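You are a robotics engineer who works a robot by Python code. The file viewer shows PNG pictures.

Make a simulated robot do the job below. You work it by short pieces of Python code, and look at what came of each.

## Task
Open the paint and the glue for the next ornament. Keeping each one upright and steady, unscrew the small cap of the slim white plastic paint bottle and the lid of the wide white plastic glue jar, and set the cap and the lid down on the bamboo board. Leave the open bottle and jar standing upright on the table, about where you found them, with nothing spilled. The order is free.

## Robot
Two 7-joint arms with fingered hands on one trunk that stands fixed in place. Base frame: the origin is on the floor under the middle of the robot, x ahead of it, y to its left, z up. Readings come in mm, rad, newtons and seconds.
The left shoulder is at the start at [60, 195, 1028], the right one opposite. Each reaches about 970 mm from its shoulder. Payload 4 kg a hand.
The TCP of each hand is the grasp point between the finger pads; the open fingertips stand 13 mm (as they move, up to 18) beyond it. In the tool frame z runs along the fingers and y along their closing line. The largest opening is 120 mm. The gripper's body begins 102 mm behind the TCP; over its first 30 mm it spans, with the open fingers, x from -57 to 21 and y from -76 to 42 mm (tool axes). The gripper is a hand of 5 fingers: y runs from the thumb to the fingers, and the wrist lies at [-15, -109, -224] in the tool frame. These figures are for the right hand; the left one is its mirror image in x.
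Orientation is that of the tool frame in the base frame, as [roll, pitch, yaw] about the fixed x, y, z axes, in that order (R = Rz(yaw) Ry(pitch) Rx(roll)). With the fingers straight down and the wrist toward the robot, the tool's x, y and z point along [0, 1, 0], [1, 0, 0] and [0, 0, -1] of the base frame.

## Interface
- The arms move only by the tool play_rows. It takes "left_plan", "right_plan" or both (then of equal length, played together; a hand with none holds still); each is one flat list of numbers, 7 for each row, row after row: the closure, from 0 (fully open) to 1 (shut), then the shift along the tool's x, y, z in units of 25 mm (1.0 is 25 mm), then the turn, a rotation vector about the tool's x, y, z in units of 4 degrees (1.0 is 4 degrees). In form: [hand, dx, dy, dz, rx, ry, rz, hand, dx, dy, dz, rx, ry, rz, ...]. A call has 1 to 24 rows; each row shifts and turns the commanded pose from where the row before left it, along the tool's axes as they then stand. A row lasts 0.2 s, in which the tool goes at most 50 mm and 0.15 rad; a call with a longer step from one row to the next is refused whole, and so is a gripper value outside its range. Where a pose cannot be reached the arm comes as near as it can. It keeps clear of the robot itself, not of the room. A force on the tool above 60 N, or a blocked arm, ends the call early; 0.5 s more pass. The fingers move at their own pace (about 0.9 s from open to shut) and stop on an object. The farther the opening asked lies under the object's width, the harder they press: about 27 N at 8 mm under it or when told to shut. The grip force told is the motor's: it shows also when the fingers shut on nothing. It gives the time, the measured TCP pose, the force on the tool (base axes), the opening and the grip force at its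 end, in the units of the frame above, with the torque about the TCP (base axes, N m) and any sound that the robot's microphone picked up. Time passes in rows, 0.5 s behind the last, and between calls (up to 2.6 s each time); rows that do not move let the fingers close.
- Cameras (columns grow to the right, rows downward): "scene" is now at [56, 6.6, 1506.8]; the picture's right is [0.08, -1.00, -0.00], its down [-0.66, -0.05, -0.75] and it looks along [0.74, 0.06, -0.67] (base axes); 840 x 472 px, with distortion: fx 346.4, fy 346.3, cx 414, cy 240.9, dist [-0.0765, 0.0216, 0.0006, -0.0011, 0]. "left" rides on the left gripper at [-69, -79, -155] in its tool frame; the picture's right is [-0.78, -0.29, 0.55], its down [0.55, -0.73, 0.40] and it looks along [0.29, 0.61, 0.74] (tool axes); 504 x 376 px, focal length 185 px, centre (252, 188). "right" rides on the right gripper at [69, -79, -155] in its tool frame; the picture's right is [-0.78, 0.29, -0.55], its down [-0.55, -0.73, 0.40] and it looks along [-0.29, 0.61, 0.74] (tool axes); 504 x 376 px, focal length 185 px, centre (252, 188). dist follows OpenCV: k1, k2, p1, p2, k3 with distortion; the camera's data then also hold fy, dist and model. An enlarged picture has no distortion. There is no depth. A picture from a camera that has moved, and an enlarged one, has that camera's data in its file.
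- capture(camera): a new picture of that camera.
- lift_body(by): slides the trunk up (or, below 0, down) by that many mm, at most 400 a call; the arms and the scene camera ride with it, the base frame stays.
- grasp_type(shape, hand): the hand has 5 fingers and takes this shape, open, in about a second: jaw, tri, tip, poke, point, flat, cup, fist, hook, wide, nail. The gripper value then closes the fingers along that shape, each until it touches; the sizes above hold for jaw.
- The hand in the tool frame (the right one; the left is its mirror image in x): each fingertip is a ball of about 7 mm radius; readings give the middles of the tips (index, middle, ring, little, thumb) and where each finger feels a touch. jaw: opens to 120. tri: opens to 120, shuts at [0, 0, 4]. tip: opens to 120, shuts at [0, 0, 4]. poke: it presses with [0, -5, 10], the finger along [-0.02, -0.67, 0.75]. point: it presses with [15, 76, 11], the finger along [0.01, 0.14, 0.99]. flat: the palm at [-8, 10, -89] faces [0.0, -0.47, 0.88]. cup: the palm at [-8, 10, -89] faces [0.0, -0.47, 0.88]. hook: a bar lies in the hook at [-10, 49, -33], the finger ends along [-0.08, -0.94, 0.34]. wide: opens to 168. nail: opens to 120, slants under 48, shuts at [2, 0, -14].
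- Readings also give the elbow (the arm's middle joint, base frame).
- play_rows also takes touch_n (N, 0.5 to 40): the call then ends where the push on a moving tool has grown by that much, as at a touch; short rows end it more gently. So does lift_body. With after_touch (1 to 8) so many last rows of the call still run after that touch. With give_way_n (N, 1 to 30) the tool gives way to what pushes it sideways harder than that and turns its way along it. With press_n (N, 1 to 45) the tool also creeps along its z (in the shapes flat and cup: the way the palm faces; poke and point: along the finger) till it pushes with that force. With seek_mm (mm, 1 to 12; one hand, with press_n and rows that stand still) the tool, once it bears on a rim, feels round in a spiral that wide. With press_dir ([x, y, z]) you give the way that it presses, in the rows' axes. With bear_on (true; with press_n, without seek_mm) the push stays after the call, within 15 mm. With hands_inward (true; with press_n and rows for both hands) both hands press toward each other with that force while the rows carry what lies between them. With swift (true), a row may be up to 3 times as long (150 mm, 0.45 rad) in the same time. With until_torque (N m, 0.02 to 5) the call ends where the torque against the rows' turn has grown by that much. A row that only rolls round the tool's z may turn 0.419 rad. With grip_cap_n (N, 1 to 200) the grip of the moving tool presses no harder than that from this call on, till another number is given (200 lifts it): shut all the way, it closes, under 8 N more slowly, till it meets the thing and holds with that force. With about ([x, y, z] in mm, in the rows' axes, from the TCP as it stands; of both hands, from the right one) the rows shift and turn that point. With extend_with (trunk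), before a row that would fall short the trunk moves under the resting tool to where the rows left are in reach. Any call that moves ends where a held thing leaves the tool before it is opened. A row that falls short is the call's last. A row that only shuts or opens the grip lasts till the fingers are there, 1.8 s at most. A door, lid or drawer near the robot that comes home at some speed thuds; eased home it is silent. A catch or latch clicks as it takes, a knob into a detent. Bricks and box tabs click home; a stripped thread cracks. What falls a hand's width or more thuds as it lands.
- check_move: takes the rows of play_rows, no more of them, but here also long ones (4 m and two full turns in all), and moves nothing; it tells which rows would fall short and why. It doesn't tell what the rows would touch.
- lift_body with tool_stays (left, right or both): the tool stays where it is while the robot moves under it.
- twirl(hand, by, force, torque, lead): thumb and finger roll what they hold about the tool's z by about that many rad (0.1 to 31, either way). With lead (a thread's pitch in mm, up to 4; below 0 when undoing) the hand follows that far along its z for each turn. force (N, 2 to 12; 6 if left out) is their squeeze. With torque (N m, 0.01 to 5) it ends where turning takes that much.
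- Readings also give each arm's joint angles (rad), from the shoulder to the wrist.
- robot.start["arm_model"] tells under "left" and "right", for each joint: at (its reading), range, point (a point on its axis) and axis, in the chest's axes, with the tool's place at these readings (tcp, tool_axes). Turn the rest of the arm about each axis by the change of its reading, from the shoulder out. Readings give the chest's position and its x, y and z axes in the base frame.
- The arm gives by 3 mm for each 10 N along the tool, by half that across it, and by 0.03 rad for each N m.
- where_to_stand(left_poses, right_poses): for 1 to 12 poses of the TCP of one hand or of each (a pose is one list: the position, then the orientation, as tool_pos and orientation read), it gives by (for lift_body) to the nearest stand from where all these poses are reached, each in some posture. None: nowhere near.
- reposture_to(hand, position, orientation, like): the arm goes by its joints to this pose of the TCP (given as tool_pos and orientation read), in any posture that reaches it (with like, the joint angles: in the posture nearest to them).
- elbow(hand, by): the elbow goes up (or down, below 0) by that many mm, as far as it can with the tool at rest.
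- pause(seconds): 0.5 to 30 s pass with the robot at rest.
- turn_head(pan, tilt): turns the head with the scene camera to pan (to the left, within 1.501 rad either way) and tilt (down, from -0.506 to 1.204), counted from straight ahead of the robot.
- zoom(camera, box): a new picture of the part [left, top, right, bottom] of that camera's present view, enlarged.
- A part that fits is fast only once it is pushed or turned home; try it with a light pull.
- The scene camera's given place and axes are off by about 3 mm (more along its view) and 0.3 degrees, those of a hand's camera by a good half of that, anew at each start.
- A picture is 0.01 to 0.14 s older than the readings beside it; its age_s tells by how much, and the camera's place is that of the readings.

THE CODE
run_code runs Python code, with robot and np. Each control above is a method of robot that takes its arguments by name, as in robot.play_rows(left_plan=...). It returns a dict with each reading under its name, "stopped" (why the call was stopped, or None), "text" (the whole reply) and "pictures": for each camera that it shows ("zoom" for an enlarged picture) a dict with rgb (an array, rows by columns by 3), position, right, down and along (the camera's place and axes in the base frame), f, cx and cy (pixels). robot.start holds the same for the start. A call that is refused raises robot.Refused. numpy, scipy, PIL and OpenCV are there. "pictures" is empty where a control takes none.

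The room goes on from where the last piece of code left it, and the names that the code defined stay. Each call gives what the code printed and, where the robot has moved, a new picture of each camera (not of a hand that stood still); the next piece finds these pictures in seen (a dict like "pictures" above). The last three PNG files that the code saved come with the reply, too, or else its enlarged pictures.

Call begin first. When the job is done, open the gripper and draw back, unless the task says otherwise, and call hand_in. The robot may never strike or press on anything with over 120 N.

Request:
begin()

```text
The code runs in /workdir/runs/start0.
t: 0.0
left_tool_pos: [583.8, 258.9, 1022.6]
left_orientation: [-3.14, -0.001, 1.569]
left_ft_force: [-0.3, 0.1, 1.1]
left_wrist_torque: [0.0, 0.0, 0.0]
left_grip_width: 119.8
left_grip_force: 0.1
left_shape: jaw
left_fingertips: [[-6.0, 66.9, 4.8], [10.9, 67.1, 5.2], [27.7, 68.1, -0.8], [43.3, 68.9, -17.5], [-1.1, -66.3, 2.4]]
left_joint angles: [-0.11, 0.08, 0.0, 2.044, -0.784, 0.499, 0.593]
left_elbow: [127.4, 309.8, 1357.2]
right_tool_pos: [598.1, -271.0, 1101.6]
right_orientation: [-3.141, 0.0, 1.569]
right_ft_force: [-0.1, -0.5, 0.3]
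right_wrist_torque: [0.0, 0.01, 0.01]
right_grip_width: 119.9
right_grip_force: 0.2
right_shape: jaw
right_fingertips: [[6.5, 66.7, 5.1], [-10.8, 66.8, 4.6], [-27.5, 68.0, -0.4], [-43.4, 68.9, -18.3], [-0.1, -67.2, 2.1]]
right_joint angles: [-0.047, 0.079, 0.122, 1.801, -0.607, 0.724, 0.398]
right_elbow: [125.8, -304.7, 1359.5]
trunk travel left (down, up): [-450.0, 140.0]
chest position: [2.1, 0.2, 1026.8]
chest axes: [[1.0, -0.0002, -0.0015], [0.0002, 1.0, 0.0], [0.0015, 0.0, 1.0]]
head pan, tilt: [0.079, 0.728]
at 0 s; pictures: scene, right, left
```

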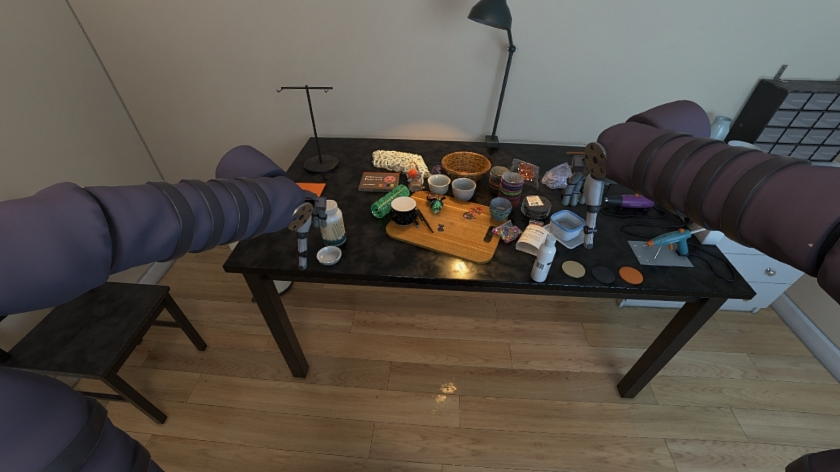

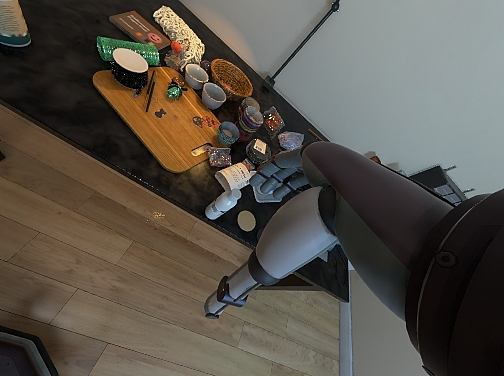

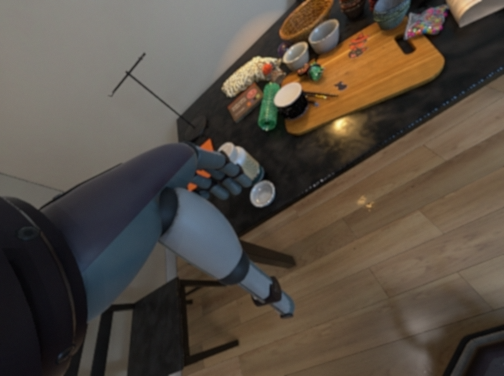

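```python
import json
print(robot.start.keys())
print(robot.start['arm_model'])
for k,v in robot.start['pictures'].items():
    print(k,{a:(b if a!='rgb' else b.shape) for a,b in v.items()})
from PIL import Image
def save(p,name):
    Image.fromarray(np.asarray(p['rgb']).astype(np.uint8)).save(name)
z1=robot.zoom(camera='scene',box=[470,170,650,300]); 
z2=robot.zoom(camera='scene',box=[260,170,440,300]); 
z3=robot.zoom(camera='scene',box=[360,140,560,290]); 
print(z1['text'])
print({a:(b if a!='rgb' else b.shape) for a,b in z1['pictures']['zoom'].items()})
```

```text
dict_keys(['stopped', 'text', 't', 'left_tool_pos', 'left_orientation', 'left_ft_force', 'left_wrist_torque', 'left_grip_width', 'left_grip_force', 'left_shape', 'left_fingertips', 'left_joint angles', 'left_elbow', 'right_tool_pos', 'right_orientation', 'right_ft_force', 'right_wrist_torque', 'right_grip_width', 'right_grip_force', 'right_shape', 'right_fingertips', 'right_joint angles', 'right_elbow', 'trunk travel left (down, up)', 'chest position', 'chest axes', 'head pan, tilt', 'pictures', 'arm_model'])
{'left': {'at': [-0.10978, 0.08029, 0.0007, 2.04378, -0.78365, 0.49969, 0.59341], 'range': [[-2.25147, 2.25147], [-1.46608, 2.05949], [-2.56563, 2.56563], [0.03491, 2.56563], [-2.86234, 2.86234], [-2.00713, 2.00713], [-3.00197, 3.00197]], 'point': [[58.7, 137.7, -155.7], [58.4, 194.6, 0.4], [66.7, 229.9, 99.7], [123.3, 307.2, 330.0], [238.7, 285.8, 308.8], [471.3, 275.1, 220.0], [513.5, 275.0, 164.2]], 'axis': [[-0.0014, 0.3429, 0.9394], [0.1101, 0.9337, -0.3407], [-0.0782, -0.3336, -0.9395], [0.1107, 0.9336, -0.3407], [-0.8464, 0.2683, 0.4601], [0.4462, 0.8289, 0.3374], [-0.6035, 0.0003, 0.7974]], 'slides': [False, False, False, False, False, False, False], 'tcp': [580.3, 260.0, -3.4], 'tool_axes': [[0.0004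, 1.0, 0.0], [1.0, -0.0004, 0.0021], [0.0021, 0.0, -1.0]]}, 'right': {'at': [-0.0473, 0.07854, 0.122, 1.80135, -0.6072, 0.72518, 0.39881], 'range': [[-2.25147, 2.25147], [-1.46608, 2.05949], [-2.56563, 2.56563], [0.03491, 2.56563], [-2.86234, 2.86234], [-2.00713, 2.00713], [-3.00197, 3.00197]], 'point': [[58.7, -137.6, -155.7], [58.4, -194.6, 0.4], [66.6, -230.4, 99.5], [122.6, -306.9, 330.3], [240.2, -288.5, 338.7], [486.1, -286.4, 299.1], [528.3, -286.4, 243.3]], 'axis': [[0.0014, 0.3429, -0.9394], [-0.0479, 0.9383, 0.3424], [0.077, -0.3383, 0.9379], [-0.1688, 0.9227, 0.3467], [0.939, 0.2575, -0.228], [-0.3096, 0.9216, -0.2343], [0.6035, 0.0, -0.7974]], 'slides': [False, False, False, False, False, False, False], 'tcp': [595.2, -271.4, 75.6], 'tool_axes': [[0.0001, 1.0, 0.0], [1.0, -0.0001, 0.0021], [0.0021, 0.0, -1.0]]}}
scene {'position': array([  56. ,    6.6, 1506.8]), 'right': array([ 7.850e-02, -9.969e-01, -1.000e-04]), 'down': array([-0.6638, -0.0521, -0.7461]), 'along': array([ 0.7438,  0.0586, -0.6659]), 'f': 346.4, 'cx': 414.0, 'cy': 240.9, 'fy': 346.3, 'dist': array([-0.0765,  0.0216,  0.0006, -0.0011,  0.    ]), 'model': 'radial', 'age_s': 0.089, 'rgb': (472, 840, 3)}
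right {'position': array([ 520.5, -202.9, 1257.6]), 'right': array([ 0.2914, -0.7847,  0.5471]), 'down': array([-0.7363, -0.5491, -0.3955]), 'along': array([ 0.6107, -0.2876, -0.7378]), 'f': 185.1, 'cx': 252.0, 'cy': 188.0, 'age_s': 0.096, 'rgb': (376, 504, 3)}
left {'position': array([ 505.1,  189.9, 1177.6]), 'right': array([-0.2931, -0.7841, -0.5471]), 'down': array([-0.7329,  0.5517, -0.398 ]), 'along': array([ 0.6139,  0.2843, -0.7364]), 'f': 185.1, 'cx': 252.0, 'cy': 188.0, 'age_s': 0.089, 'rgb': (376, 504, 3)}
3.52 times; it has an f, cx and cy of its own
{'position': array([  56. ,    6.6, 1506.8]), 'right': array([ 7.850e-02, -9.969e-01, -1.000e-04]), 'down': array([-0.6638, -0.0521, -0.7461]), 'along': array([ 0.7438,  0.0586, -0.6659]), 'f': 1217.8, 'cx': -110.0, 'cy': 259.2, 'age_s': 0.089, 'rgb': (475, 840, 3)}
at 0 s; pictures: 002_zoom.png, 003_zoom.png, 004_zoom.png
```

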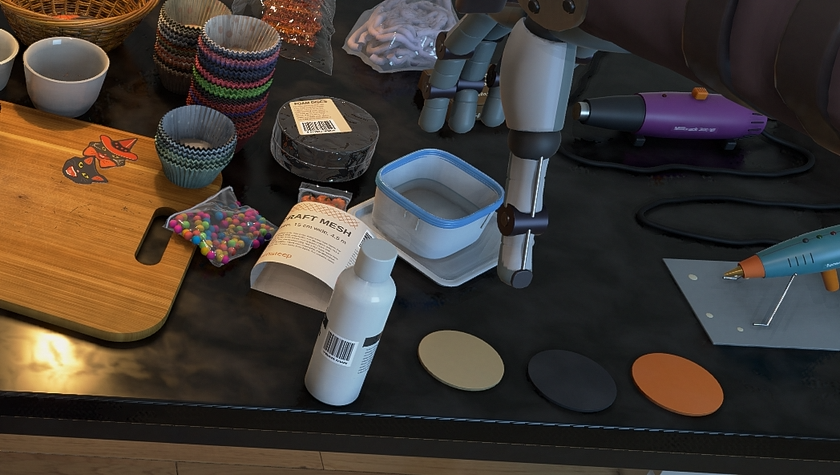

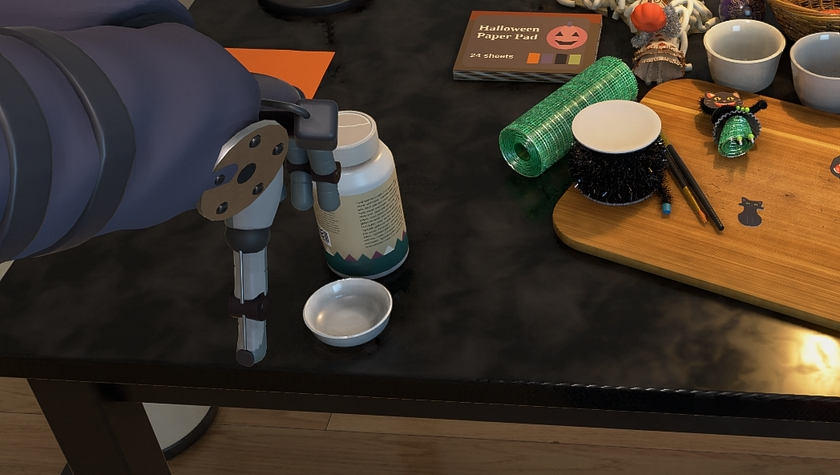

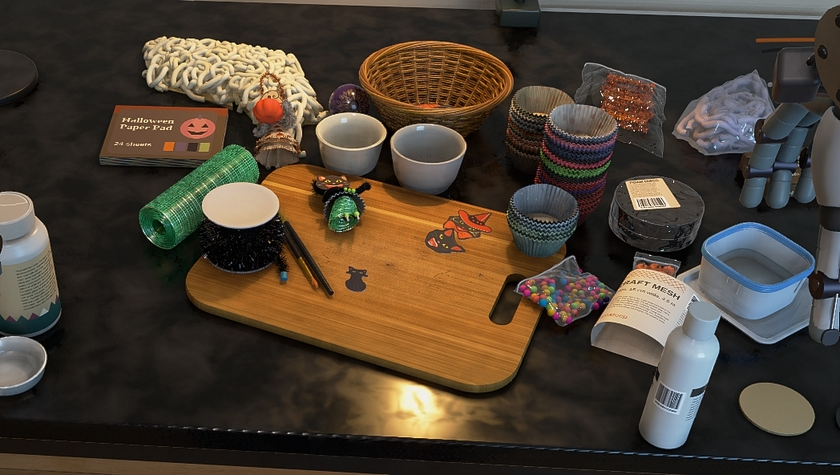

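```python
import cv2
from scipy.spatial.transform import Rotation as Rot
def ray(p,u,v):
    if 'dist' in p and p.get('dist') is not None:
        K=np.array([[p['f'],0,p['cx']],[0,p.get('fy',p['f']),p['cy']],[0,0,1]])
        x,y=cv2.undistortPoints(np.array([[[u,v]]],float),K,np.array(p['dist']))[0,0]
    else:
        x=(u-p['cx'])/p['f']; y=(v-p['cy'])/p['f']
    d=np.array(p['along'])+x*np.array(p['right'])+y*np.array(p['down'])
    return np.array(p['position'],float),d/np.linalg.norm(d)
def onz(p,u,v,z):
    o,d=ray(p,u,v); return o+d*(z-o[2])/d[2]
def proj(p,P):
    P=np.atleast_2d(np.array(P,float))-np.array(p['position'])
    X=np.stack([P@np.array(p['right']),P@np.array(p['down']),P@np.array(p['along'])],1)
    if 'dist' in p and p.get('dist') is not None:
        K=np.array([[p['f'],0,p['cx']],[0,p.get('fy',p['f']),p['cy']],[0,0,1]])
        uv=cv2.projectPoints(X,np.zeros(3),np.zeros(3),K,np.array(p['dist']))[0][:,0]
    else:
        uv=np.stack([p['cx']+p['f']*X[:,0]/X[:,2],p['cy']+p['f']*X[:,1]/X[:,2]],1)
    return uv
def tri(*rays):
    A=np.zeros((3,3));b=np.zeros(3)
    for o,d in rays:
        M=np.eye(3)-np.outer(d,d);A+=M;b+=M@o
    P=np.linalg.solve(A,b)
    return P,[round(float(np.linalg.norm(np.cross(P-o,d))),1) for o,d in rays]
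def zoom(cam,box):
    return robot.zoom(camera=cam,box=box)['pictures']['zoom']
np.set_printoptions(precision=1,suppress=True)
zb_s=zoom('scene',[505,220,585,290])
zb_r=zoom('right',[185,160,269,223])
zj_l=zoom('left',[200,130,300,215])
```

```text
at 0 s; pictures: 005_zoom.png, 006_zoom.png, 007_zoom.png
```

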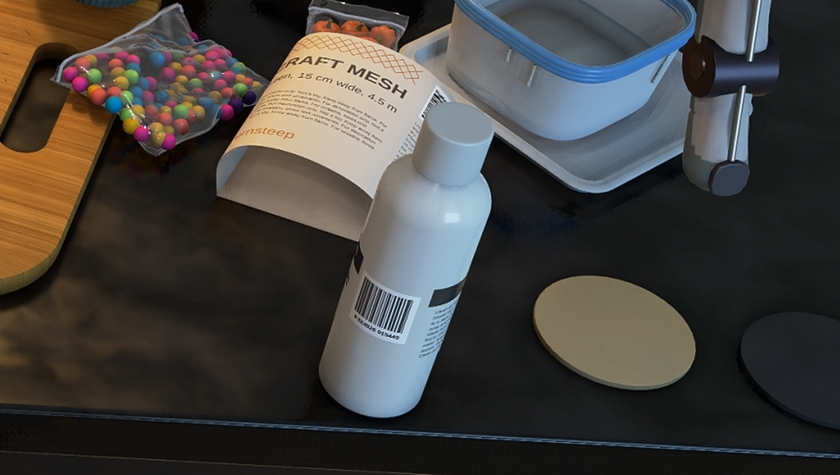

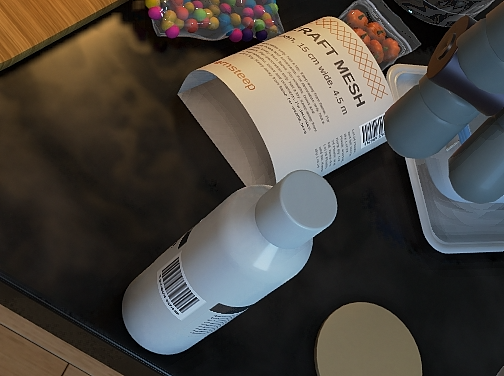

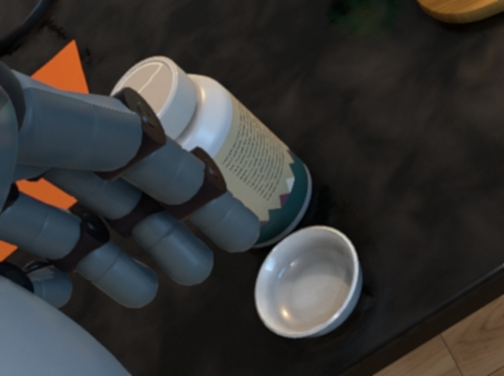

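```python
Z1=z1['pictures']['zoom'];Z2=z2['pictures']['zoom'];Z3=z3['pictures']['zoom']
print('cap top',tri(ray(zb_s,459,122),ray(zb_r,308,199)))
print('mesh corner',tri(ray(zb_s,218,194),ray(zb_r,247,186)))
print('mesh corner',tri(ray(zb_s,217,194),ray(zb_r,178,95)))
print('dish',tri(ray(Z2,348,308),ray(zj_l,307,281)))
print('jar top',tri(ray(Z2,347,129),ray(zj_l,143,88)))
print('orange corner',tri(ray(Z2,335,52),ray(zj_l,75,40)))
S=robot.start['pictures']
print('disc',tri(ray(zb_s,614,331),ray(S['right'],246.5,220)))
print('cat',tri(ray(Z3,356,280),ray(S['right'],161,113),ray(S['left'],341,86)))
```

```text
cap top (array([ 776.3, -309.1,  898. ]), [1.1, 1.1])
mesh corner (array([ 860.3, -282.6,  769.4]), [32.8, 32.8])
mesh corner (array([ 897.2, -260.5,  742.1]), [1.0, 1.0])
dish (array([827.8, 336.9, 739.4]), [3.0, 3.0])
jar top (array([ 636.1,  234.6, 1080.7]), [3.4, 3.4])
orange corner (array([1029.8,  381.7,  873.9]), [2.0, 2.0])
disc (array([ 816.5, -426.4,  744.9]), [0.4, 0.4])
cat (array([963.1, -15.9, 765.7]), [6.0, 2.1, 4.0])
at 0 s; pictures: none, as the robot has not moved
```

```python
ST={'last':robot.start}
GR={'left':0.0,'right':0.0}
def upd(r):
    ST['last']=r; return r
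def pose(h,r=None):
    r=r or ST['last']
    return np.array(r[h+'_tool_pos'],float),Rot.from_euler('xyz',r[h+'_orientation']).as_matrix()
def eul(R): return [float(a) for a in Rot.from_matrix(R).as_euler('xyz')]
def rows_between(p0,R0,p1,R1,g,step=30,astep=0.1,n=None,smooth=True):
    rv=Rot.from_matrix(R0.T@R1).as_rotvec()
    if n is None:
        n=int(max(1,np.ceil(np.linalg.norm(p1-p0)/step),np.ceil(np.linalg.norm(rv)/astep)))
    s=np.linspace(0,1,n+1)
    rows=[];Rp=R0;pp=p0
    for k in range(1,n+1):
        Rk=R0@Rot.from_rotvec(rv*s[k]).as_matrix();pk=p0+(p1-p0)*s[k]
        d=Rp.T@(pk-pp)/25; w=np.degrees(Rot.from_matrix(Rp.T@Rk).as_rotvec())/4
        rows.append([float(g)]+[float(a) for a in d]+[float(a) for a in w]);Rp=Rk;pp=pk
    return rows
def flat(rows): return [float(a) for r in rows for a in r]
def show(r=None,hs=('left','right')):
    r=r or ST['last']
    print('t',r.get('t'),'stopped',r.get('stopped'))
    for h in hs:
        if h+'_tool_pos' not in r: continue
        print(h,'pos',r[h+'_tool_pos'],'rpy',r[h+'_orientation'],'F',r[h+'_ft_force'],'T',r[h+'_wrist_torque'],'w',r[h+'_grip_width'],'gf',r[h+'_grip_force'])
        print('   q',r[h+'_joint angles'],'elbow',r[h+'_elbow'])
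def play(h,rows,**kw):
    r=None
    for i in range(0,len(rows),24):
        r=upd(robot.play_rows(**{h+'_plan':flat(rows[i:i+24])},**kw))
        if r['stopped']:
            print('STOPPED',r['stopped']);break
    GR[h]=rows[-1][0]
    return r
def goto(h,p=None,R=None,g=None,step=30,astep=0.1,**kw):
    p0,R0=pose(h)
    p=p0 if p is None else np.array(p,float); R=R0 if R is None else R
    g=GR[h] if g is None else g
    return play(h,rows_between(p0,R0,p,R,g,step,astep),**kw)
def chk(h,p,R=None):
    p0,R0=pose(h); R=R0 if R is None else R
    rows=rows_between(p0,R0,np.array(p,float),R,GR[h],n=12)
    return robot.check_move(**{h+'_plan':flat(rows)})['text']
def Rz(a): return Rot.from_euler('z',a,degrees=True).as_matrix()
RD=np.array([[0,1,0],[1,0,0],[0,0,-1]],float)
print(chk('left',[600,470,1060]))
r=goto('left',[600,470,1060],RD)
print(r['text'])
```

```text
every row is in reach
left fingertips at the last pose, as now bent (base frame): [[665.0, 465.0, 1055.0], [665.0, 482.0, 1055.0], [666.0, 499.0, 1060.0], [667.0, 514.0, 1078.0], [531.0, 471.0, 1058.0]]
t: 3.0
left_tool_pos: [598.9, 470.5, 1062.3]
left_orientation: [-3.14, -0.001, 1.569]
left_ft_force: [0.3, 1.2, -1.0]
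left_wrist_torque: [-0.02, 0.01, 0.02]
left_grip_width: 119.8
left_grip_force: 0.0
left_shape: jaw
left_fingertips: [[-6.0, 66.9, 4.8], [10.9, 67.1, 5.2], [27.7, 68.1, -0.8], [43.3, 68.9, -17.5], [-1.1, -66.3, 2.4]]
left_joint angles: [0.241, 0.197, -0.031, 1.494, -0.145, 0.74, -0.318]
left_elbow: [163.0, 336.7, 1334.6]
right_tool_pos: [598.2, -270.7, 1101.8]
right_orientation: [-3.141, 0.0, 1.569]
right_ft_force: [0.5, 0.7, 0.0]
right_wrist_torque: [-0.02, -0.01, -0.01]
right_grip_width: 119.9
right_grip_force: 0.0
right_shape: jaw
right_fingertips: [[6.5, 66.7, 5.1], [-10.8, 66.8, 4.6], [-27.5, 68.0, -0.4], [-43.4, 68.9, -18.3], [-0.1, -67.2, 2.1]]
right_joint angles: [-0.047, 0.079, 0.122, 1.799, -0.606, 0.728, 0.398]
right_elbow: [125.8, -304.7, 1359.5]
left joints allow a turn about the tool's z of: [1.396, -2.443]
trunk travel left (down, up): [-450.0, 140.0]
chest position: [2.2, 0.6, 1026.8]
chest axes: [[1.0, 0.0, -0.0016], [0.0, 1.0, -0.0004], [0.0016, 0.0004, 1.0]]
head pan, tilt: [0.079, 0.728]
at 3 s; pictures: scene, left
```

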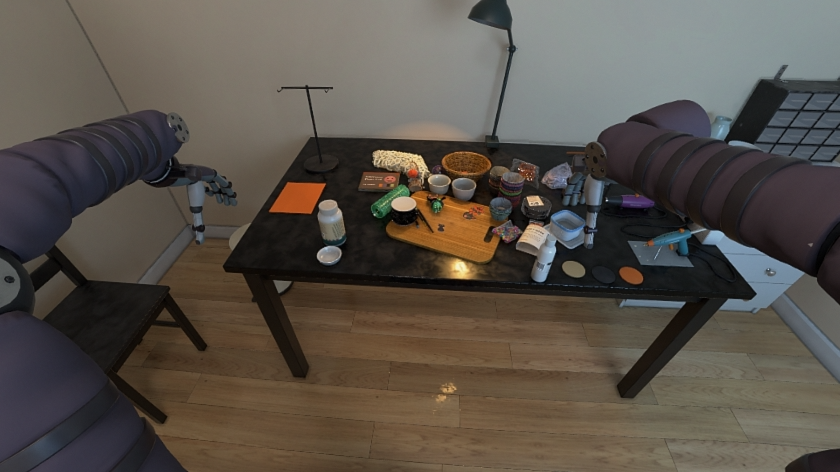

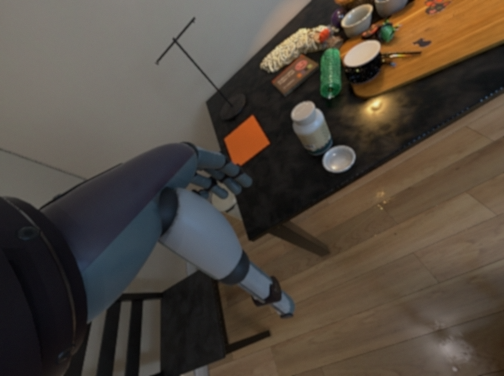

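```python
zj_s=zoom('scene',[290,192,375,272])
zj_l2=zoom('left',[275,95,375,180])
zj_r=zoom('right',[0,0,84,63])
```

```text
at 3 s; pictures: 011_zoom.png, 012_zoom.png, 013_zoom.png
```

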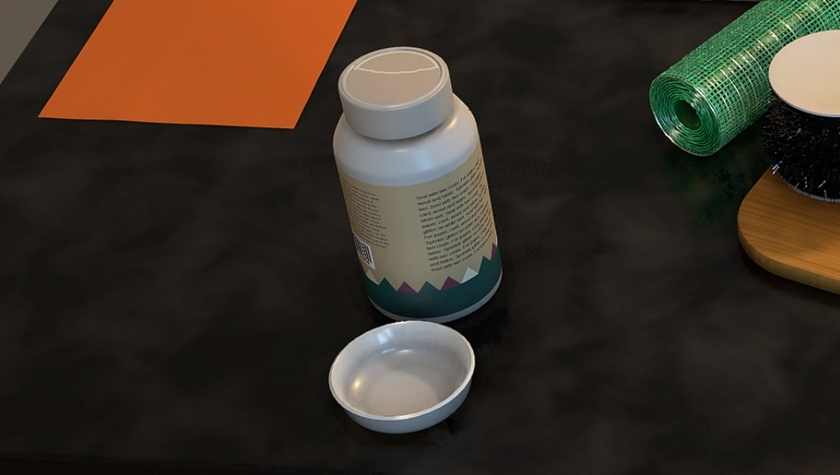

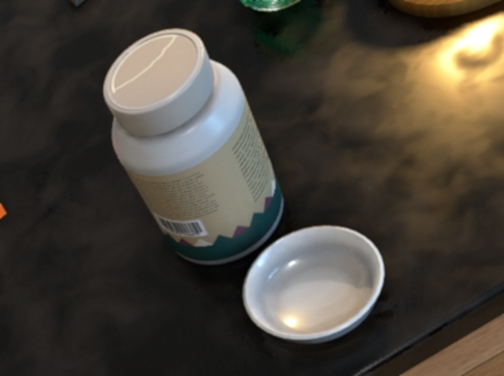

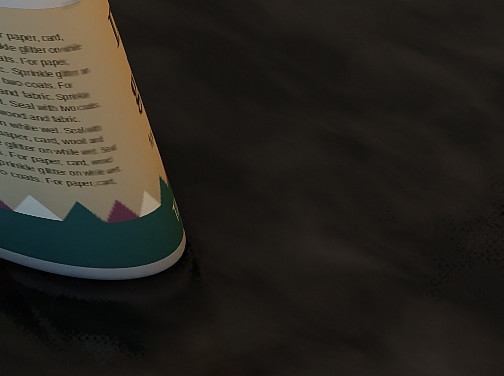

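```python
print('jar top',tri(ray(zj_s,394,79),ray(zj_l2,155,70)))
print('dish',tri(ray(zj_s,402,370),ray(zj_l2,314,283),ray(zj_l,307,281)))
print('orange',tri(ray(zj_s,294,128),ray(zj_l2,7,212)))
def circ(c,r,z,n=60):
    a=np.linspace(0,2*np.pi,n)
    return np.stack([c[0]+r*np.cos(a),c[1]+r*np.sin(a),np.full(n,z)],1)
def overlay(p,curves,name,scale=1):
    im=np.ascontiguousarray(np.asarray(p['rgb']).astype(np.uint8))
    if scale!=1: im=cv2.resize(im,None,fx=scale,fy=scale,interpolation=cv2.INTER_CUBIC)
    for C in curves:
        uv=(proj(p,C)+0.5)*scale-0.5
        for u,v in uv:
            if abs(u)<5000 and abs(v)<5000: cv2.circle(im,(int(round(u)),int(round(v))),1,(255,0,0),-1)
    Image.fromarray(im).save(name)
J=tri(ray(zj_s,394,79),ray(zj_l2,155,70))[0]
cs=[circ(J,28,J[2]),circ(J,28,J[2]-22),circ(J,39,J[2]-48),circ(J,39,747)]
overlay(zj_s,cs,'a.png');overlay(zj_l2,cs,'b.png',2)
B=np.array([776.3,-309.1,898])
cs=[circ(B,14,B[2]),circ(B,14,B[2]-24),circ(B,24,B[2]-45),circ(B,24,747)]
overlay(zb_s,cs,'c.png')
```

```text
jar top (array([882.9, 331.8, 898. ]), [3.9, 3.9])
dish (array([797.2, 322.6, 775.7]), [5.6, 2.0, 4.0])
orange (array([1016.6,  452.7,  758.8]), [4.5, 4.5])
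at 3 s; pictures: a.png, b.png, c.png
```

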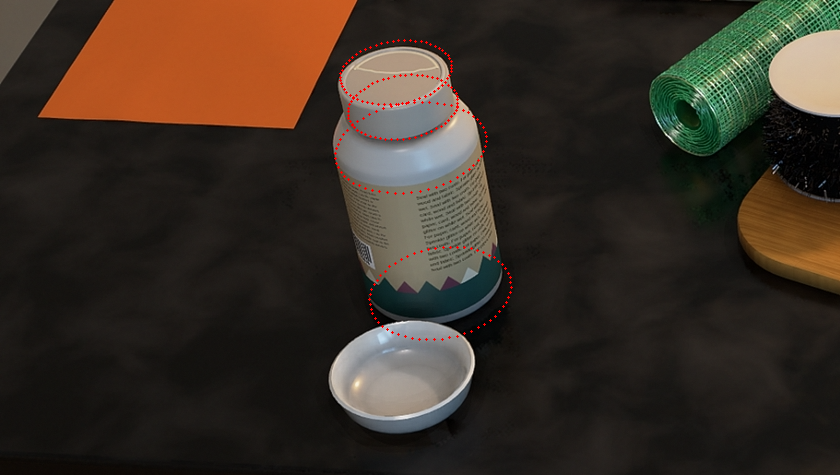

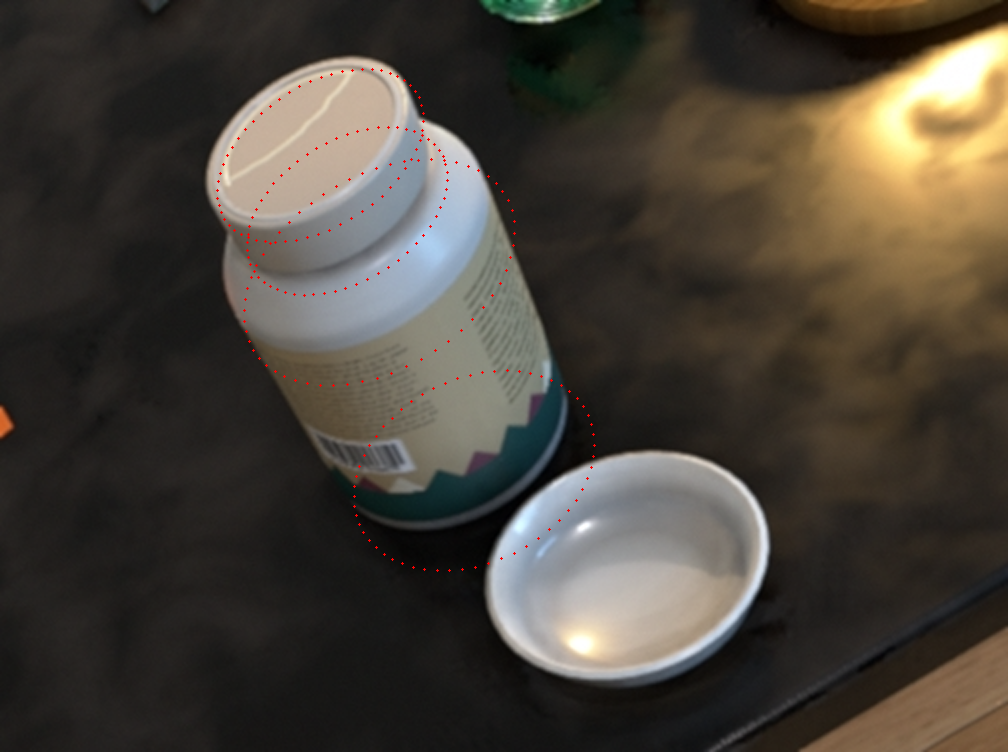

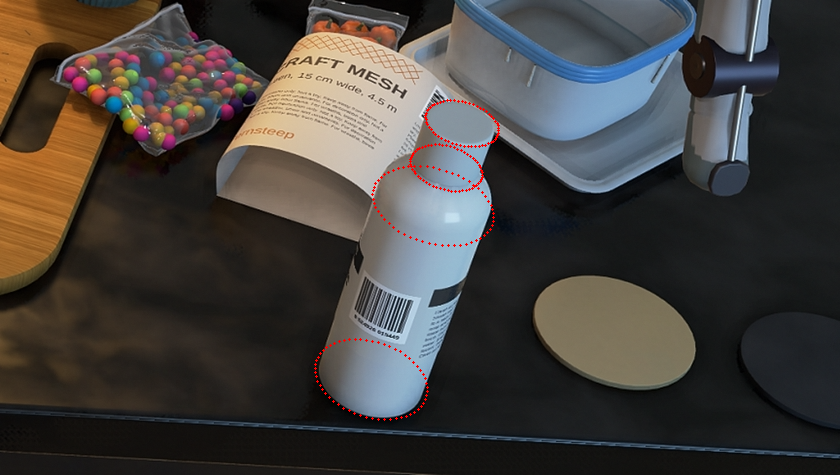

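```python
def topmap(p,z,name,x0=680,x1=1150,y0=-520,y1=520,s=1.2):
    xs=np.arange(x1,x0,-1/s);ys=np.arange(y1,y0,-1/s)
    X,Y=np.meshgrid(xs,ys,indexing='ij')
    uv=proj(p,np.stack([X.ravel(),Y.ravel(),np.full(X.size,z)],1)).reshape(X.shape+(2,)).astype(np.float32)
    im=cv2.remap(np.asarray(p['rgb']).astype(np.uint8),uv[...,0],uv[...,1],cv2.INTER_CUBIC)
    im=np.clip((im/255.)**0.7*255,0,255).astype(np.uint8)
    for x in range(int(np.ceil(x0/50)*50),x1,50):
        v=int((x1-x)*s);cv2.line(im,(0,v),(im.shape[1],v),(0,160,255) if x%100==0 else (90,90,140),1);cv2.putText(im,str(x),(2,v-2),0,0.4,(255,255,0),1)
    for y in range(int(np.ceil(y0/100)*100),y1,100):
        u=int((y1-y)*s);cv2.line(im,(u,0),(u,im.shape[0]),(0,160,255),1);cv2.putText(im,str(y),(u+2,12),0,0.4,(255,255,0),1)
    Image.fromarray(im).save(name)
zt=zoom('scene',[270,140,640,310])
topmap(zt,748,'map.png')
AM=robot.start['arm_model']
def fk(h,q,chest):
    m=AM[h];R=np.eye(3);t=np.zeros(3);pts=[]
    for i in range(7):
        a=np.array(m['axis'][i]);a=a/np.linalg.norm(a);p=np.array(m['point'][i])
        pts.append(R@p+t+chest)
        Ri=Rot.from_rotvec(a*(q[i]-m['at'][i])).as_matrix()
        t=R@(p-Ri@p)+t;R=R@Ri
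    return R@np.array(m['tcp'])+t+chest,R@np.array(m['tool_axes']).T,np.array(pts)
ch=np.array(ST['last']['chest position'])
print(fk('left',ST['last']['left_joint angles'],ch))
from scipy.optimize import least_squares
def ik(h,p,R,q0,chest,w=1.0):
    lo,hi=np.array(AM[h]['range']).T
    q0=np.clip(np.array(q0,float),lo+0.051,hi-0.051)
    def f(q):
        P,Q,_=fk(h,q,chest)
        return np.concatenate([P-p,300*Rot.from_matrix(R.T@Q).as_rotvec(),w*(q-q0)])
    s=least_squares(f,q0,bounds=(lo+0.05,hi-0.05))
    return s.x,np.linalg.norm(s.fun[:6])
```

```text
(array([ 598.3,  470.5, 1063.4]), array([[ 0.,  1.,  0.],
       [ 1., -0.,  0.],
       [ 0.,  0., -1.]]), array([[  60.9,  138.3,  871.1],
       [  60.6,  195.2, 1027.2],
       [  80.6,  235.4, 1122.9],
       [ 162.7,  335.9, 1335.9],
       [ 275.3,  373.4, 1347.8],
       [ 489.3,  485.6, 1286.8],
       [ 531.5,  485.5, 1231. ]]))
at 3 s; pictures: map.png
```

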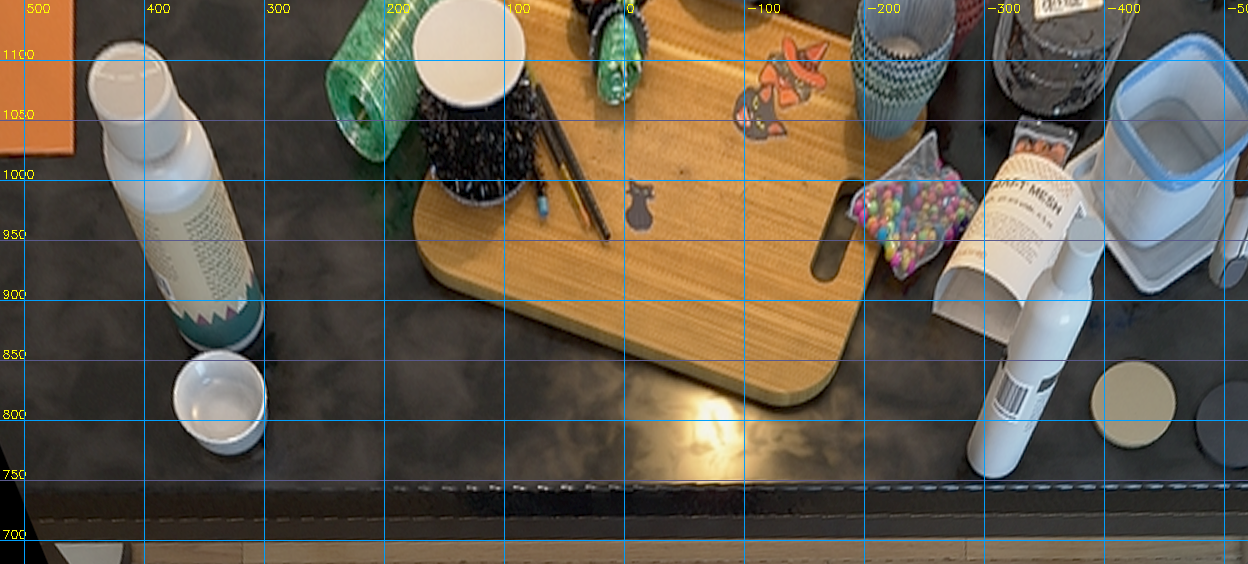

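```python
def RS(phi):
    a=np.radians(phi);return np.array([[0,0,-1],[-np.sin(a),np.cos(a),0],[np.cos(a),np.sin(a),0]]).T
np.set_printoptions(precision=2,suppress=True)
qL=ST['last']['left_joint angles'];qR=ST['last']['right_joint angles']
for dz in [0,-80,-150]:
    c=ch+[0,0,dz]
    print('dz',dz)
    for p,phi in [([846,437,820],-65),([893,337,820],-65),([790,0,820],-65),([774,-308,825],-60)]:
        q,e=ik('left',np.array(p,float),RS(phi),qL,c,0.3)
        print(' L',p,q,round(e,1),fk('left',q,c)[2][3])
    for p,yaw in [([790,0,885],15),([790,0,885],-35),([790,0,885],65),([774,-308,888],-10),([868,-95,775],7),([880,-90,775],7),([900,-80,775],7)]:
        q,e=ik('right',np.array(p,float),Rz(yaw)@RD,qR,c,0.3)
        print(' R',p,yaw,q,round(e,1))
```

```text
dz 0
 L [846, 437, 820] [ 0.73  1.74  2.52  0.39 -1.25  0.98 -0.03] 20.2 [337.   391.45 924.04]
 L [893, 337, 820] [ 0.59  1.79  2.52  0.39 -1.27  0.84 -0.03] 14.2 [363.72 345.62 922.12]
 L [790, 0, 820] [ 0.7   1.53  1.05  1.58 -0.65 -0.51  0.51] 0.0 [351.36 383.6  952.92]
 L [774, -308, 825] [-0.21  1.66  0.7   1.01 -0.12 -0.87  0.6 ] 0.0 [ 396.01   83.14 1005.77]
 R [790, 0, 885] 15 [-0.29  0.98  0.07  1.22 -0.81  0.52  0.58] 0.0
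 R [790, 0, 885] -35 [-0.51  1.16 -0.17  1.   -0.9   0.97  1.5 ] 0.0
 R [790, 0, 885] 65 [-0.03  1.25  0.75  0.65 -0.6   1.06 -0.76] 0.0
 R [774, -308, 888] -10 [-0.02  0.74 -0.12  1.4  -0.77  0.41  0.64] 0.0
 R [868, -95, 775] 7 [-0.09  1.33  0.18  0.74 -0.85  0.57  0.45] 0.0
 R [880, -90, 775] 7 [-0.07  1.45  0.35  0.52 -0.95  0.69  0.37] 0.0
 R [900, -80, 775] 7 [-0.01  1.59  0.96  0.39 -1.57  0.82  0.37] 13.2
dz -80
 L [846, 437, 820] [ 0.7   1.64  2.52  0.39 -1.29  1.    0.09] 4.6 [344.44 396.35 879.93]
 L [893, 337, 820] [ 0.61  1.62  2.09  0.37 -0.87  0.8   0.04] 0.0 [369.37 358.74 888.31]
 L [790, 0, 820] [ 0.66  1.35  1.08  1.65 -0.42 -0.52  0.45] 0.0 [354.71 392.7  940.41]
 L [774, -308, 825] [-0.25  1.47  0.67  1.12  0.05 -0.86  0.54] 0.0 [397.73  94.73 989.18]
 R [790, 0, 885] 15 [-0.29  0.92  0.18  1.11 -0.77  0.7   0.48] 0.0
 R [790, 0, 885] -35 [-0.51  1.11 -0.08  0.87 -0.89  1.13  1.38] 0.0
 R [790, 0, 885] 65 [-0.09  1.32  1.25  0.41 -1.08  1.33 -0.71] 0.0
 R [774, -308, 888] -10 [ 0.01  0.66  0.02  1.31 -0.73  0.61  0.55] 0.0
 R [868, -95, 775] 7 [-0.11  1.23  0.23  0.72 -0.82  0.71  0.39] 0.0
 R [880, -90, 775] 7 [-0.1   1.37  0.45  0.48 -0.98  0.83  0.33] 0.0
 R [900, -80, 775] 7 [-0.04  1.49  1.02  0.39 -1.57  0.93  0.34] 14.0
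dz -150
 L [846, 437, 820] [ 0.73  1.43  1.84  0.33 -0.59  0.94  0.09] 0.0 [344.64 406.54 862.54]
 L [893, 337, 820] [ 0.53  1.35  0.91  0.26  0.41  0.81 -0.08] 0.0 [377.36 354.   876.62]
 L [790, 0, 820] [ 0.08  0.92  0.01  1.49  2.38  0.8  -1.4 ] 0.0 [ 361.78  279.48 1043.69]
 L [774, -308, 825] [-0.29  1.33  0.63  1.16  0.21 -0.81  0.5 ] 0.0 [388.24  98.58 971.18]
 R [790, 0, 885] 15 [-0.31  0.91  0.25  0.94 -0.74  0.89  0.4 ] 0.0
 R [790, 0, 885] -35 [-0.5   1.16  0.05  0.58 -0.95  1.34  1.23] 0.0
 R [790, 0, 885] 65 [-0.12  1.33  1.75  0.39 -1.57  1.48 -0.65] 13.4
 R [774, -308, 888] -10 [ 0.01  0.63  0.1   1.16 -0.69  0.79  0.46] 0.0
 R [868, -95, 775] 7 [-0.13  1.22  0.35  0.57 -0.86  0.88  0.32] 0.0
 R [880, -90, 775] 7 [-0.06  1.4   1.08  0.39 -1.56  1.06  0.3 ] 3.9
 R [900, -80, 775] 7 [-0.07  1.41  1.06  0.39 -1.57  1.02  0.33] 20.2
at 3 s; pictures: none, as the robot has not moved
```

```python
r=upd(robot.lift_body(by=-120));show()
print(chk('left',[780,470,930],RS(-55)))
```

```text
t 5.1 stopped None
left pos [599.2, 470.7, 942.1] rpy [-3.14, -0.001, 1.567] F [0.1, -0.1, 0.0] T [0.0, 0.06, 0.01] w 119.8 gf 0.0
   q [0.241, 0.199, -0.033, 1.492, -0.143, 0.74, -0.319] elbow [162.3, 335.0, 1213.8]
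right pos [597.6, -271.3, 981.8] rpy [-3.141, 0.0, 1.569] F [0.1, 1.0, -0.7] T [0.01, -0.02, 0.0] w 119.9 gf 0.1
   q [-0.031, 0.079, 0.14, 1.798, -0.609, 0.73, 0.4] elbow [126.1, -305.7, 1235.7]
every row is in reach
left fingertips at the last pose, as now bent (base frame): [[838.0, 505.0, 936.0], [838.0, 505.0, 919.0], [836.0, 510.0, 902.0], [827.0, 525.0, 887.0], [727.0, 431.0, 930.0]]
at 5 s; pictures: scene, right, left
```

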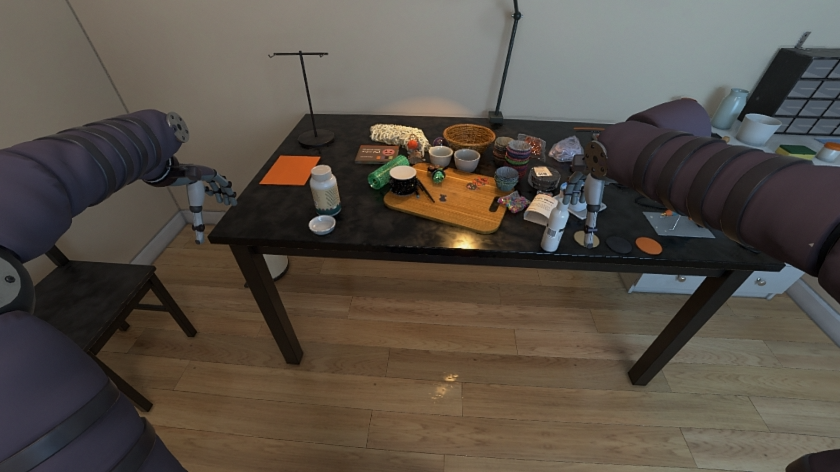

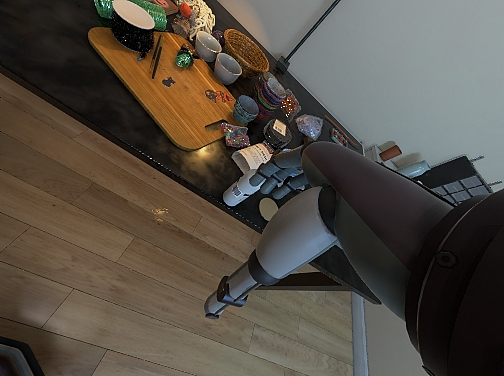

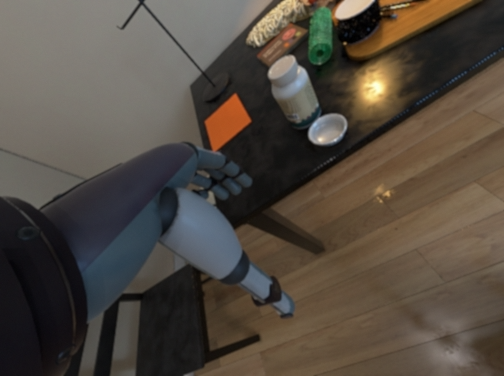

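```python
zj_s3=zoom('scene',[285,160,365,240])
zj_l3=zoom('left',[255,45,360,150])
r=goto('left',[780,470,930],RS(-55),step=25,astep=0.09);show()
```

```text
t 10.1 stopped None
left pos [781.4, 470.1, 930.7] rpy [-0.753, 1.568, -1.707] F [0.1, 0.0, 0.0] T [0.02, -0.05, -0.02] w 119.8 gf 0.0
   q [0.841, 0.813, 0.452, 0.946, 1.232, 0.763, -0.412] elbow [257.6, 451.0, 1046.0]
right pos [597.7, -270.8, 981.3] rpy [-3.141, 0.0, 1.569] F [-0.3, 0.9, -0.5] T [0.02, 0.03, 0.0] w 119.9 gf 0.0
   q [-0.031, 0.079, 0.14, 1.801, -0.609, 0.728, 0.4] elbow [126.1, -305.7, 1235.7]
at 10 s; pictures: scene, left, 018_zoom.png, 019_zoom.png
```

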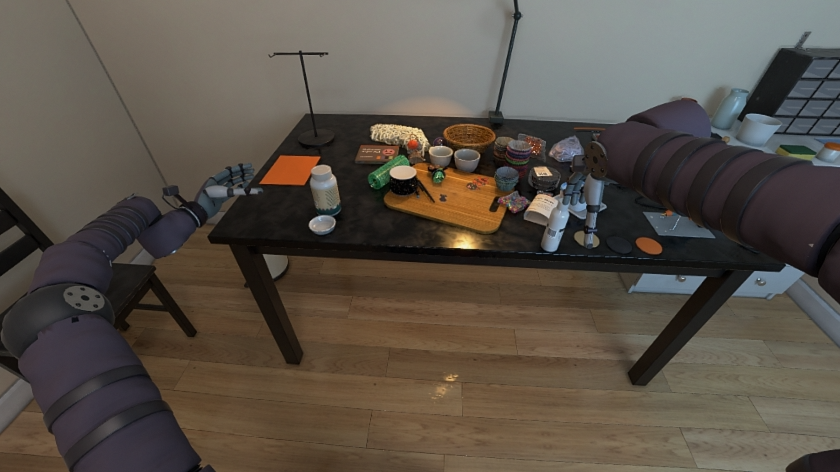

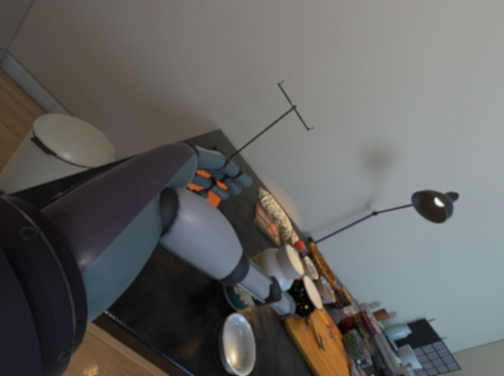

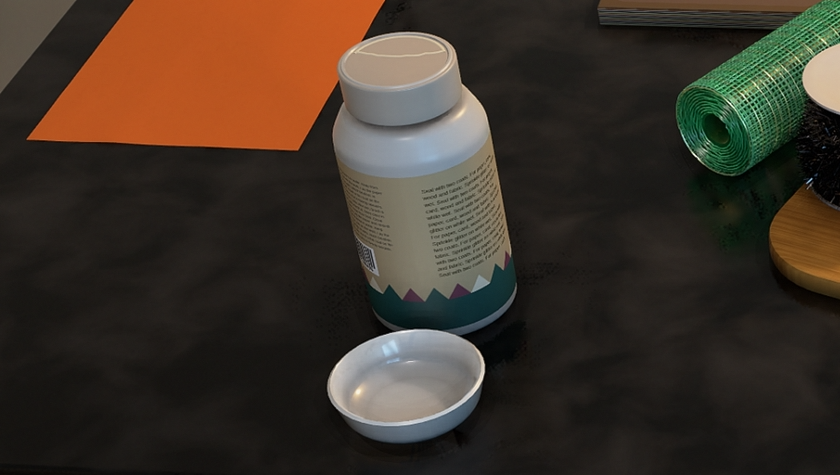

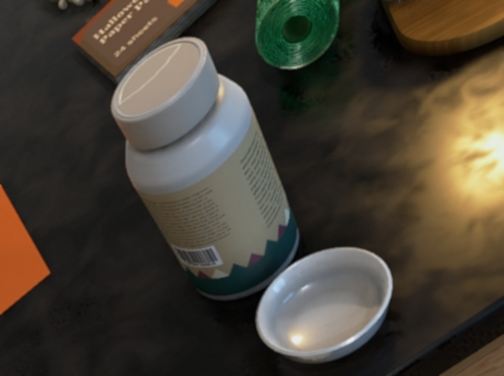

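```python
zj_l4=zoom('left',[205,228,335,326])
print('s-s',tri(ray(zj_s,394,79),ray(zj_s3,396,61)))
print('l-l',tri(ray(zj_l2,155,70),ray(zj_l3,160,79)))
print('s3-l3',tri(ray(zj_s3,396,61),ray(zj_l3,160,79)))
print('orange ss',tri(ray(zj_s,294,128),ray(zj_s3,299,150)))
print('orange ll',tri(ray(zj_l2,7,212),ray(zj_l3,50,273)))
```

```text
s-s (array([872.81, 329.79, 900.52]), [0.3, 0.3])
l-l (array([890.27, 330.02, 896.67]), [0.2, 0.2])
s3-l3 (array([877.63, 331.77, 900.57]), [2.6, 2.6])
orange ss (array([1012.02,  452.98,  756.87]), [0.1, 0.1])
orange ll (array([1023.66,  452.45,  758.32]), [0.4, 0.4])
at 10 s; pictures: 022_zoom.png
```

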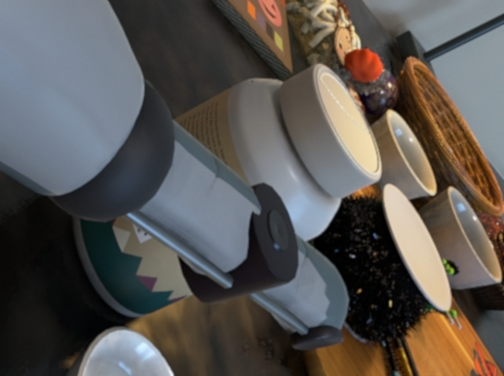

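```python
J,e=tri(ray(zj_l2,155,70),ray(zj_l3,160,79),ray(zj_l4,347,122));print(J,e)
print(tri(ray(zj_l2,155,70),ray(zj_l3,160,79),ray(zj_l4,347,122),ray(zj_s,394,79),ray(zj_s3,396,61)))
cs=[circ(J,28,J[2]),circ(J,28,J[2]-21),circ(J,36.5,J[2]-45),circ(J,36.5,760)]
overlay(zj_l4,cs,'a.png',2);overlay(zj_l3,cs,'b.png',2);overlay(zj_s3,cs,'c.png')
```

```text
[886.63 330.56 899.02] [0.7, 0.4, 0.4]
(array([882.03, 332.14, 898.85]), [3.8, 2.2, 1.9, 4.1, 3.5])
at 10 s; pictures: a.png, b.png, c.png
```

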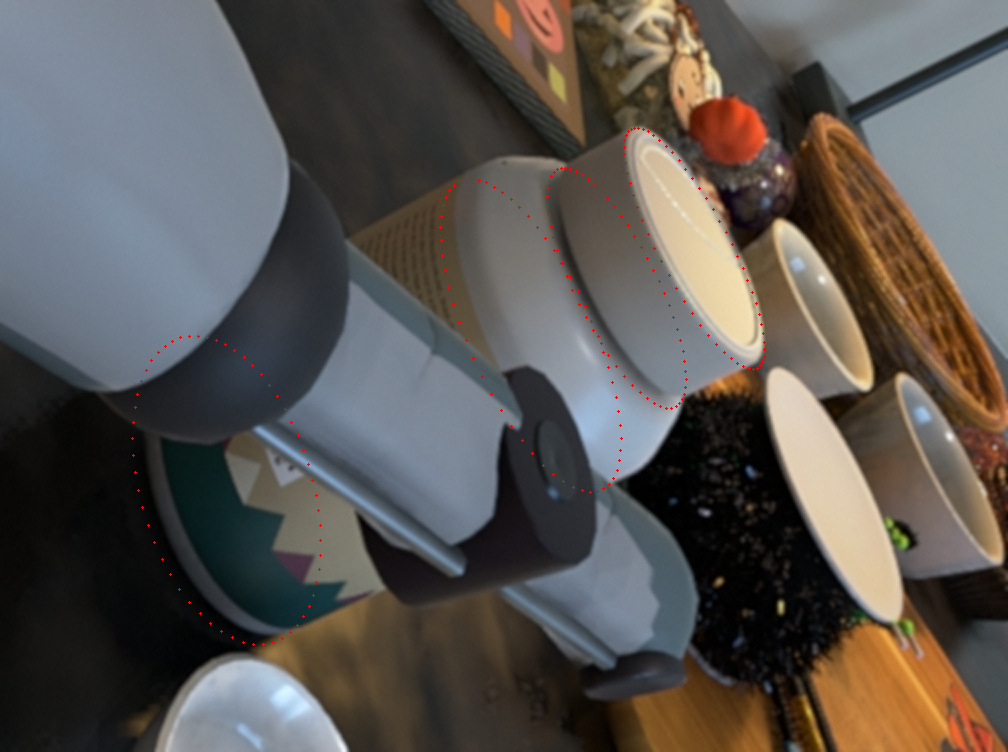

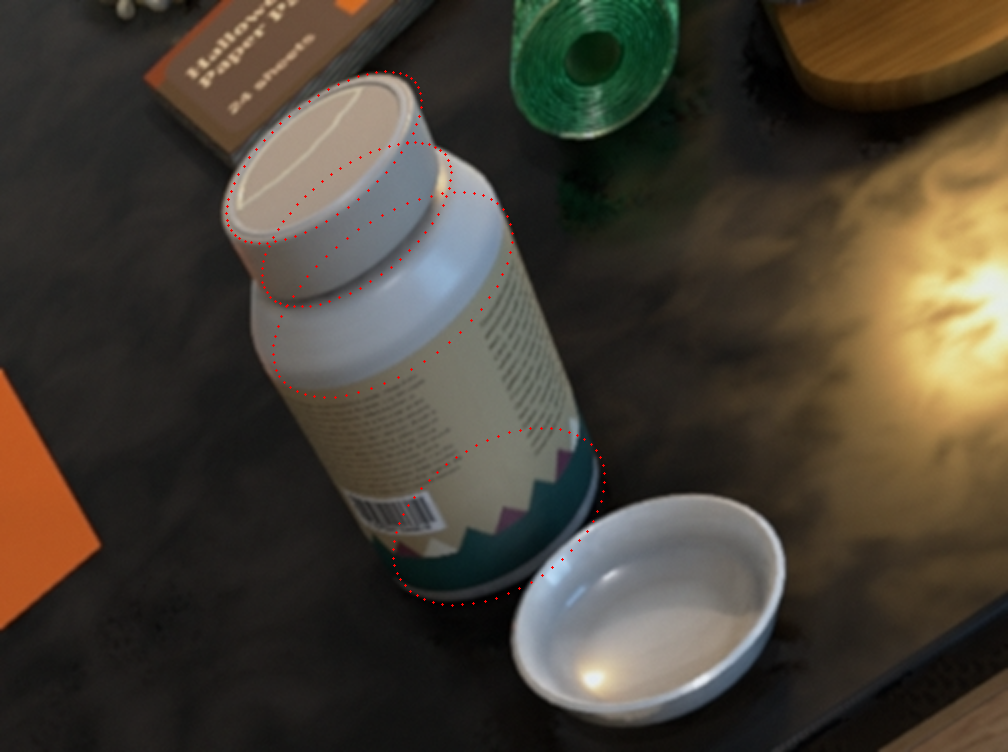

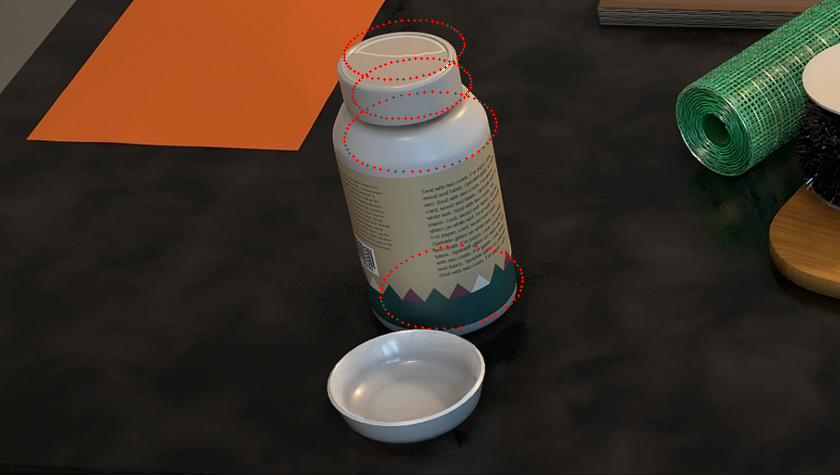

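```python
J0=J.copy()
RL=RS(-55);zL=RL[:,2]
pre=np.array([J0[0],J0[1],836])-zL*95
r=goto('left',pre+[0,0,40]-zL*15,RL,step=20);
r=goto('left',pre,RL,step=12,touch_n=8);show()
print(r['text'])
```

```text
t 13.7 stopped None
left pos [830.0, 408.2, 835.0] rpy [-2.825, 1.566, 2.502] F [0.0, 0.0, 0.5] T [0.01, -0.01, 0.04] w 119.8 gf 0.1
   q [0.77, 1.038, 0.501, 0.867, 1.274, 0.679, -0.607] elbow [301.8, 442.1, 976.2]
right pos [597.7, -270.8, 981.3] rpy [-3.141, 0.0, 1.569] F [0.2, -0.4, -0.5] T [0.0, -0.02, 0.0] w 119.9 gf 0.0
   q [-0.031, 0.077, 0.14, 1.801, -0.609, 0.728, 0.4] elbow [125.5, -308.2, 1236.7]
t: 13.7
left_tool_pos: [830.0, 408.2, 835.0]
left_orientation: [-2.825, 1.566, 2.502]
left_ft_force: [0.0, 0.0, 0.5]
left_wrist_torque: [0.01, -0.01, 0.04]
left_grip_width: 119.8
left_grip_force: 0.1
left_shape: jaw
left_fingertips: [[-6.0, 66.9, 4.8], [10.9, 67.1, 5.2], [27.7, 68.1, -0.8], [43.3, 68.9, -17.5], [-1.1, -66.3, 2.4]]
left_joint angles: [0.77, 1.038, 0.501, 0.867, 1.274, 0.679, -0.607]
left_elbow: [301.8, 442.1, 976.2]
right_tool_pos: [597.7, -270.8, 981.3]
right_orientation: [-3.141, 0.0, 1.569]
right_ft_force: [0.2, -0.4, -0.5]
right_wrist_torque: [0.0, -0.02, 0.0]
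right_grip_width: 119.9
right_grip_force: 0.0
right_shape: jaw
right_fingertips: [[6.5, 66.7, 5.1], [-10.8, 66.8, 4.6], [-27.5, 68.0, -0.4], [-43.4, 68.9, -18.3], [-0.1, -67.2, 2.1]]
right_joint angles: [-0.031, 0.077, 0.14, 1.801, -0.609, 0.728, 0.4]
right_elbow: [125.5, -308.2, 1236.7]
left joints allow a turn about the tool's z of: [0.698, -1.222]
trunk travel left (down, up): [-330.0, 260.0]
chest position: [1.3, 0.8, 909.1]
chest axes: [[1.0, 0.0, -0.0022], [0.0, 1.0, -0.0007], [0.0022, 0.0007, 1.0]]
head pan, tilt: [0.079, 0.728]
at 14 s; pictures: scene, left
```

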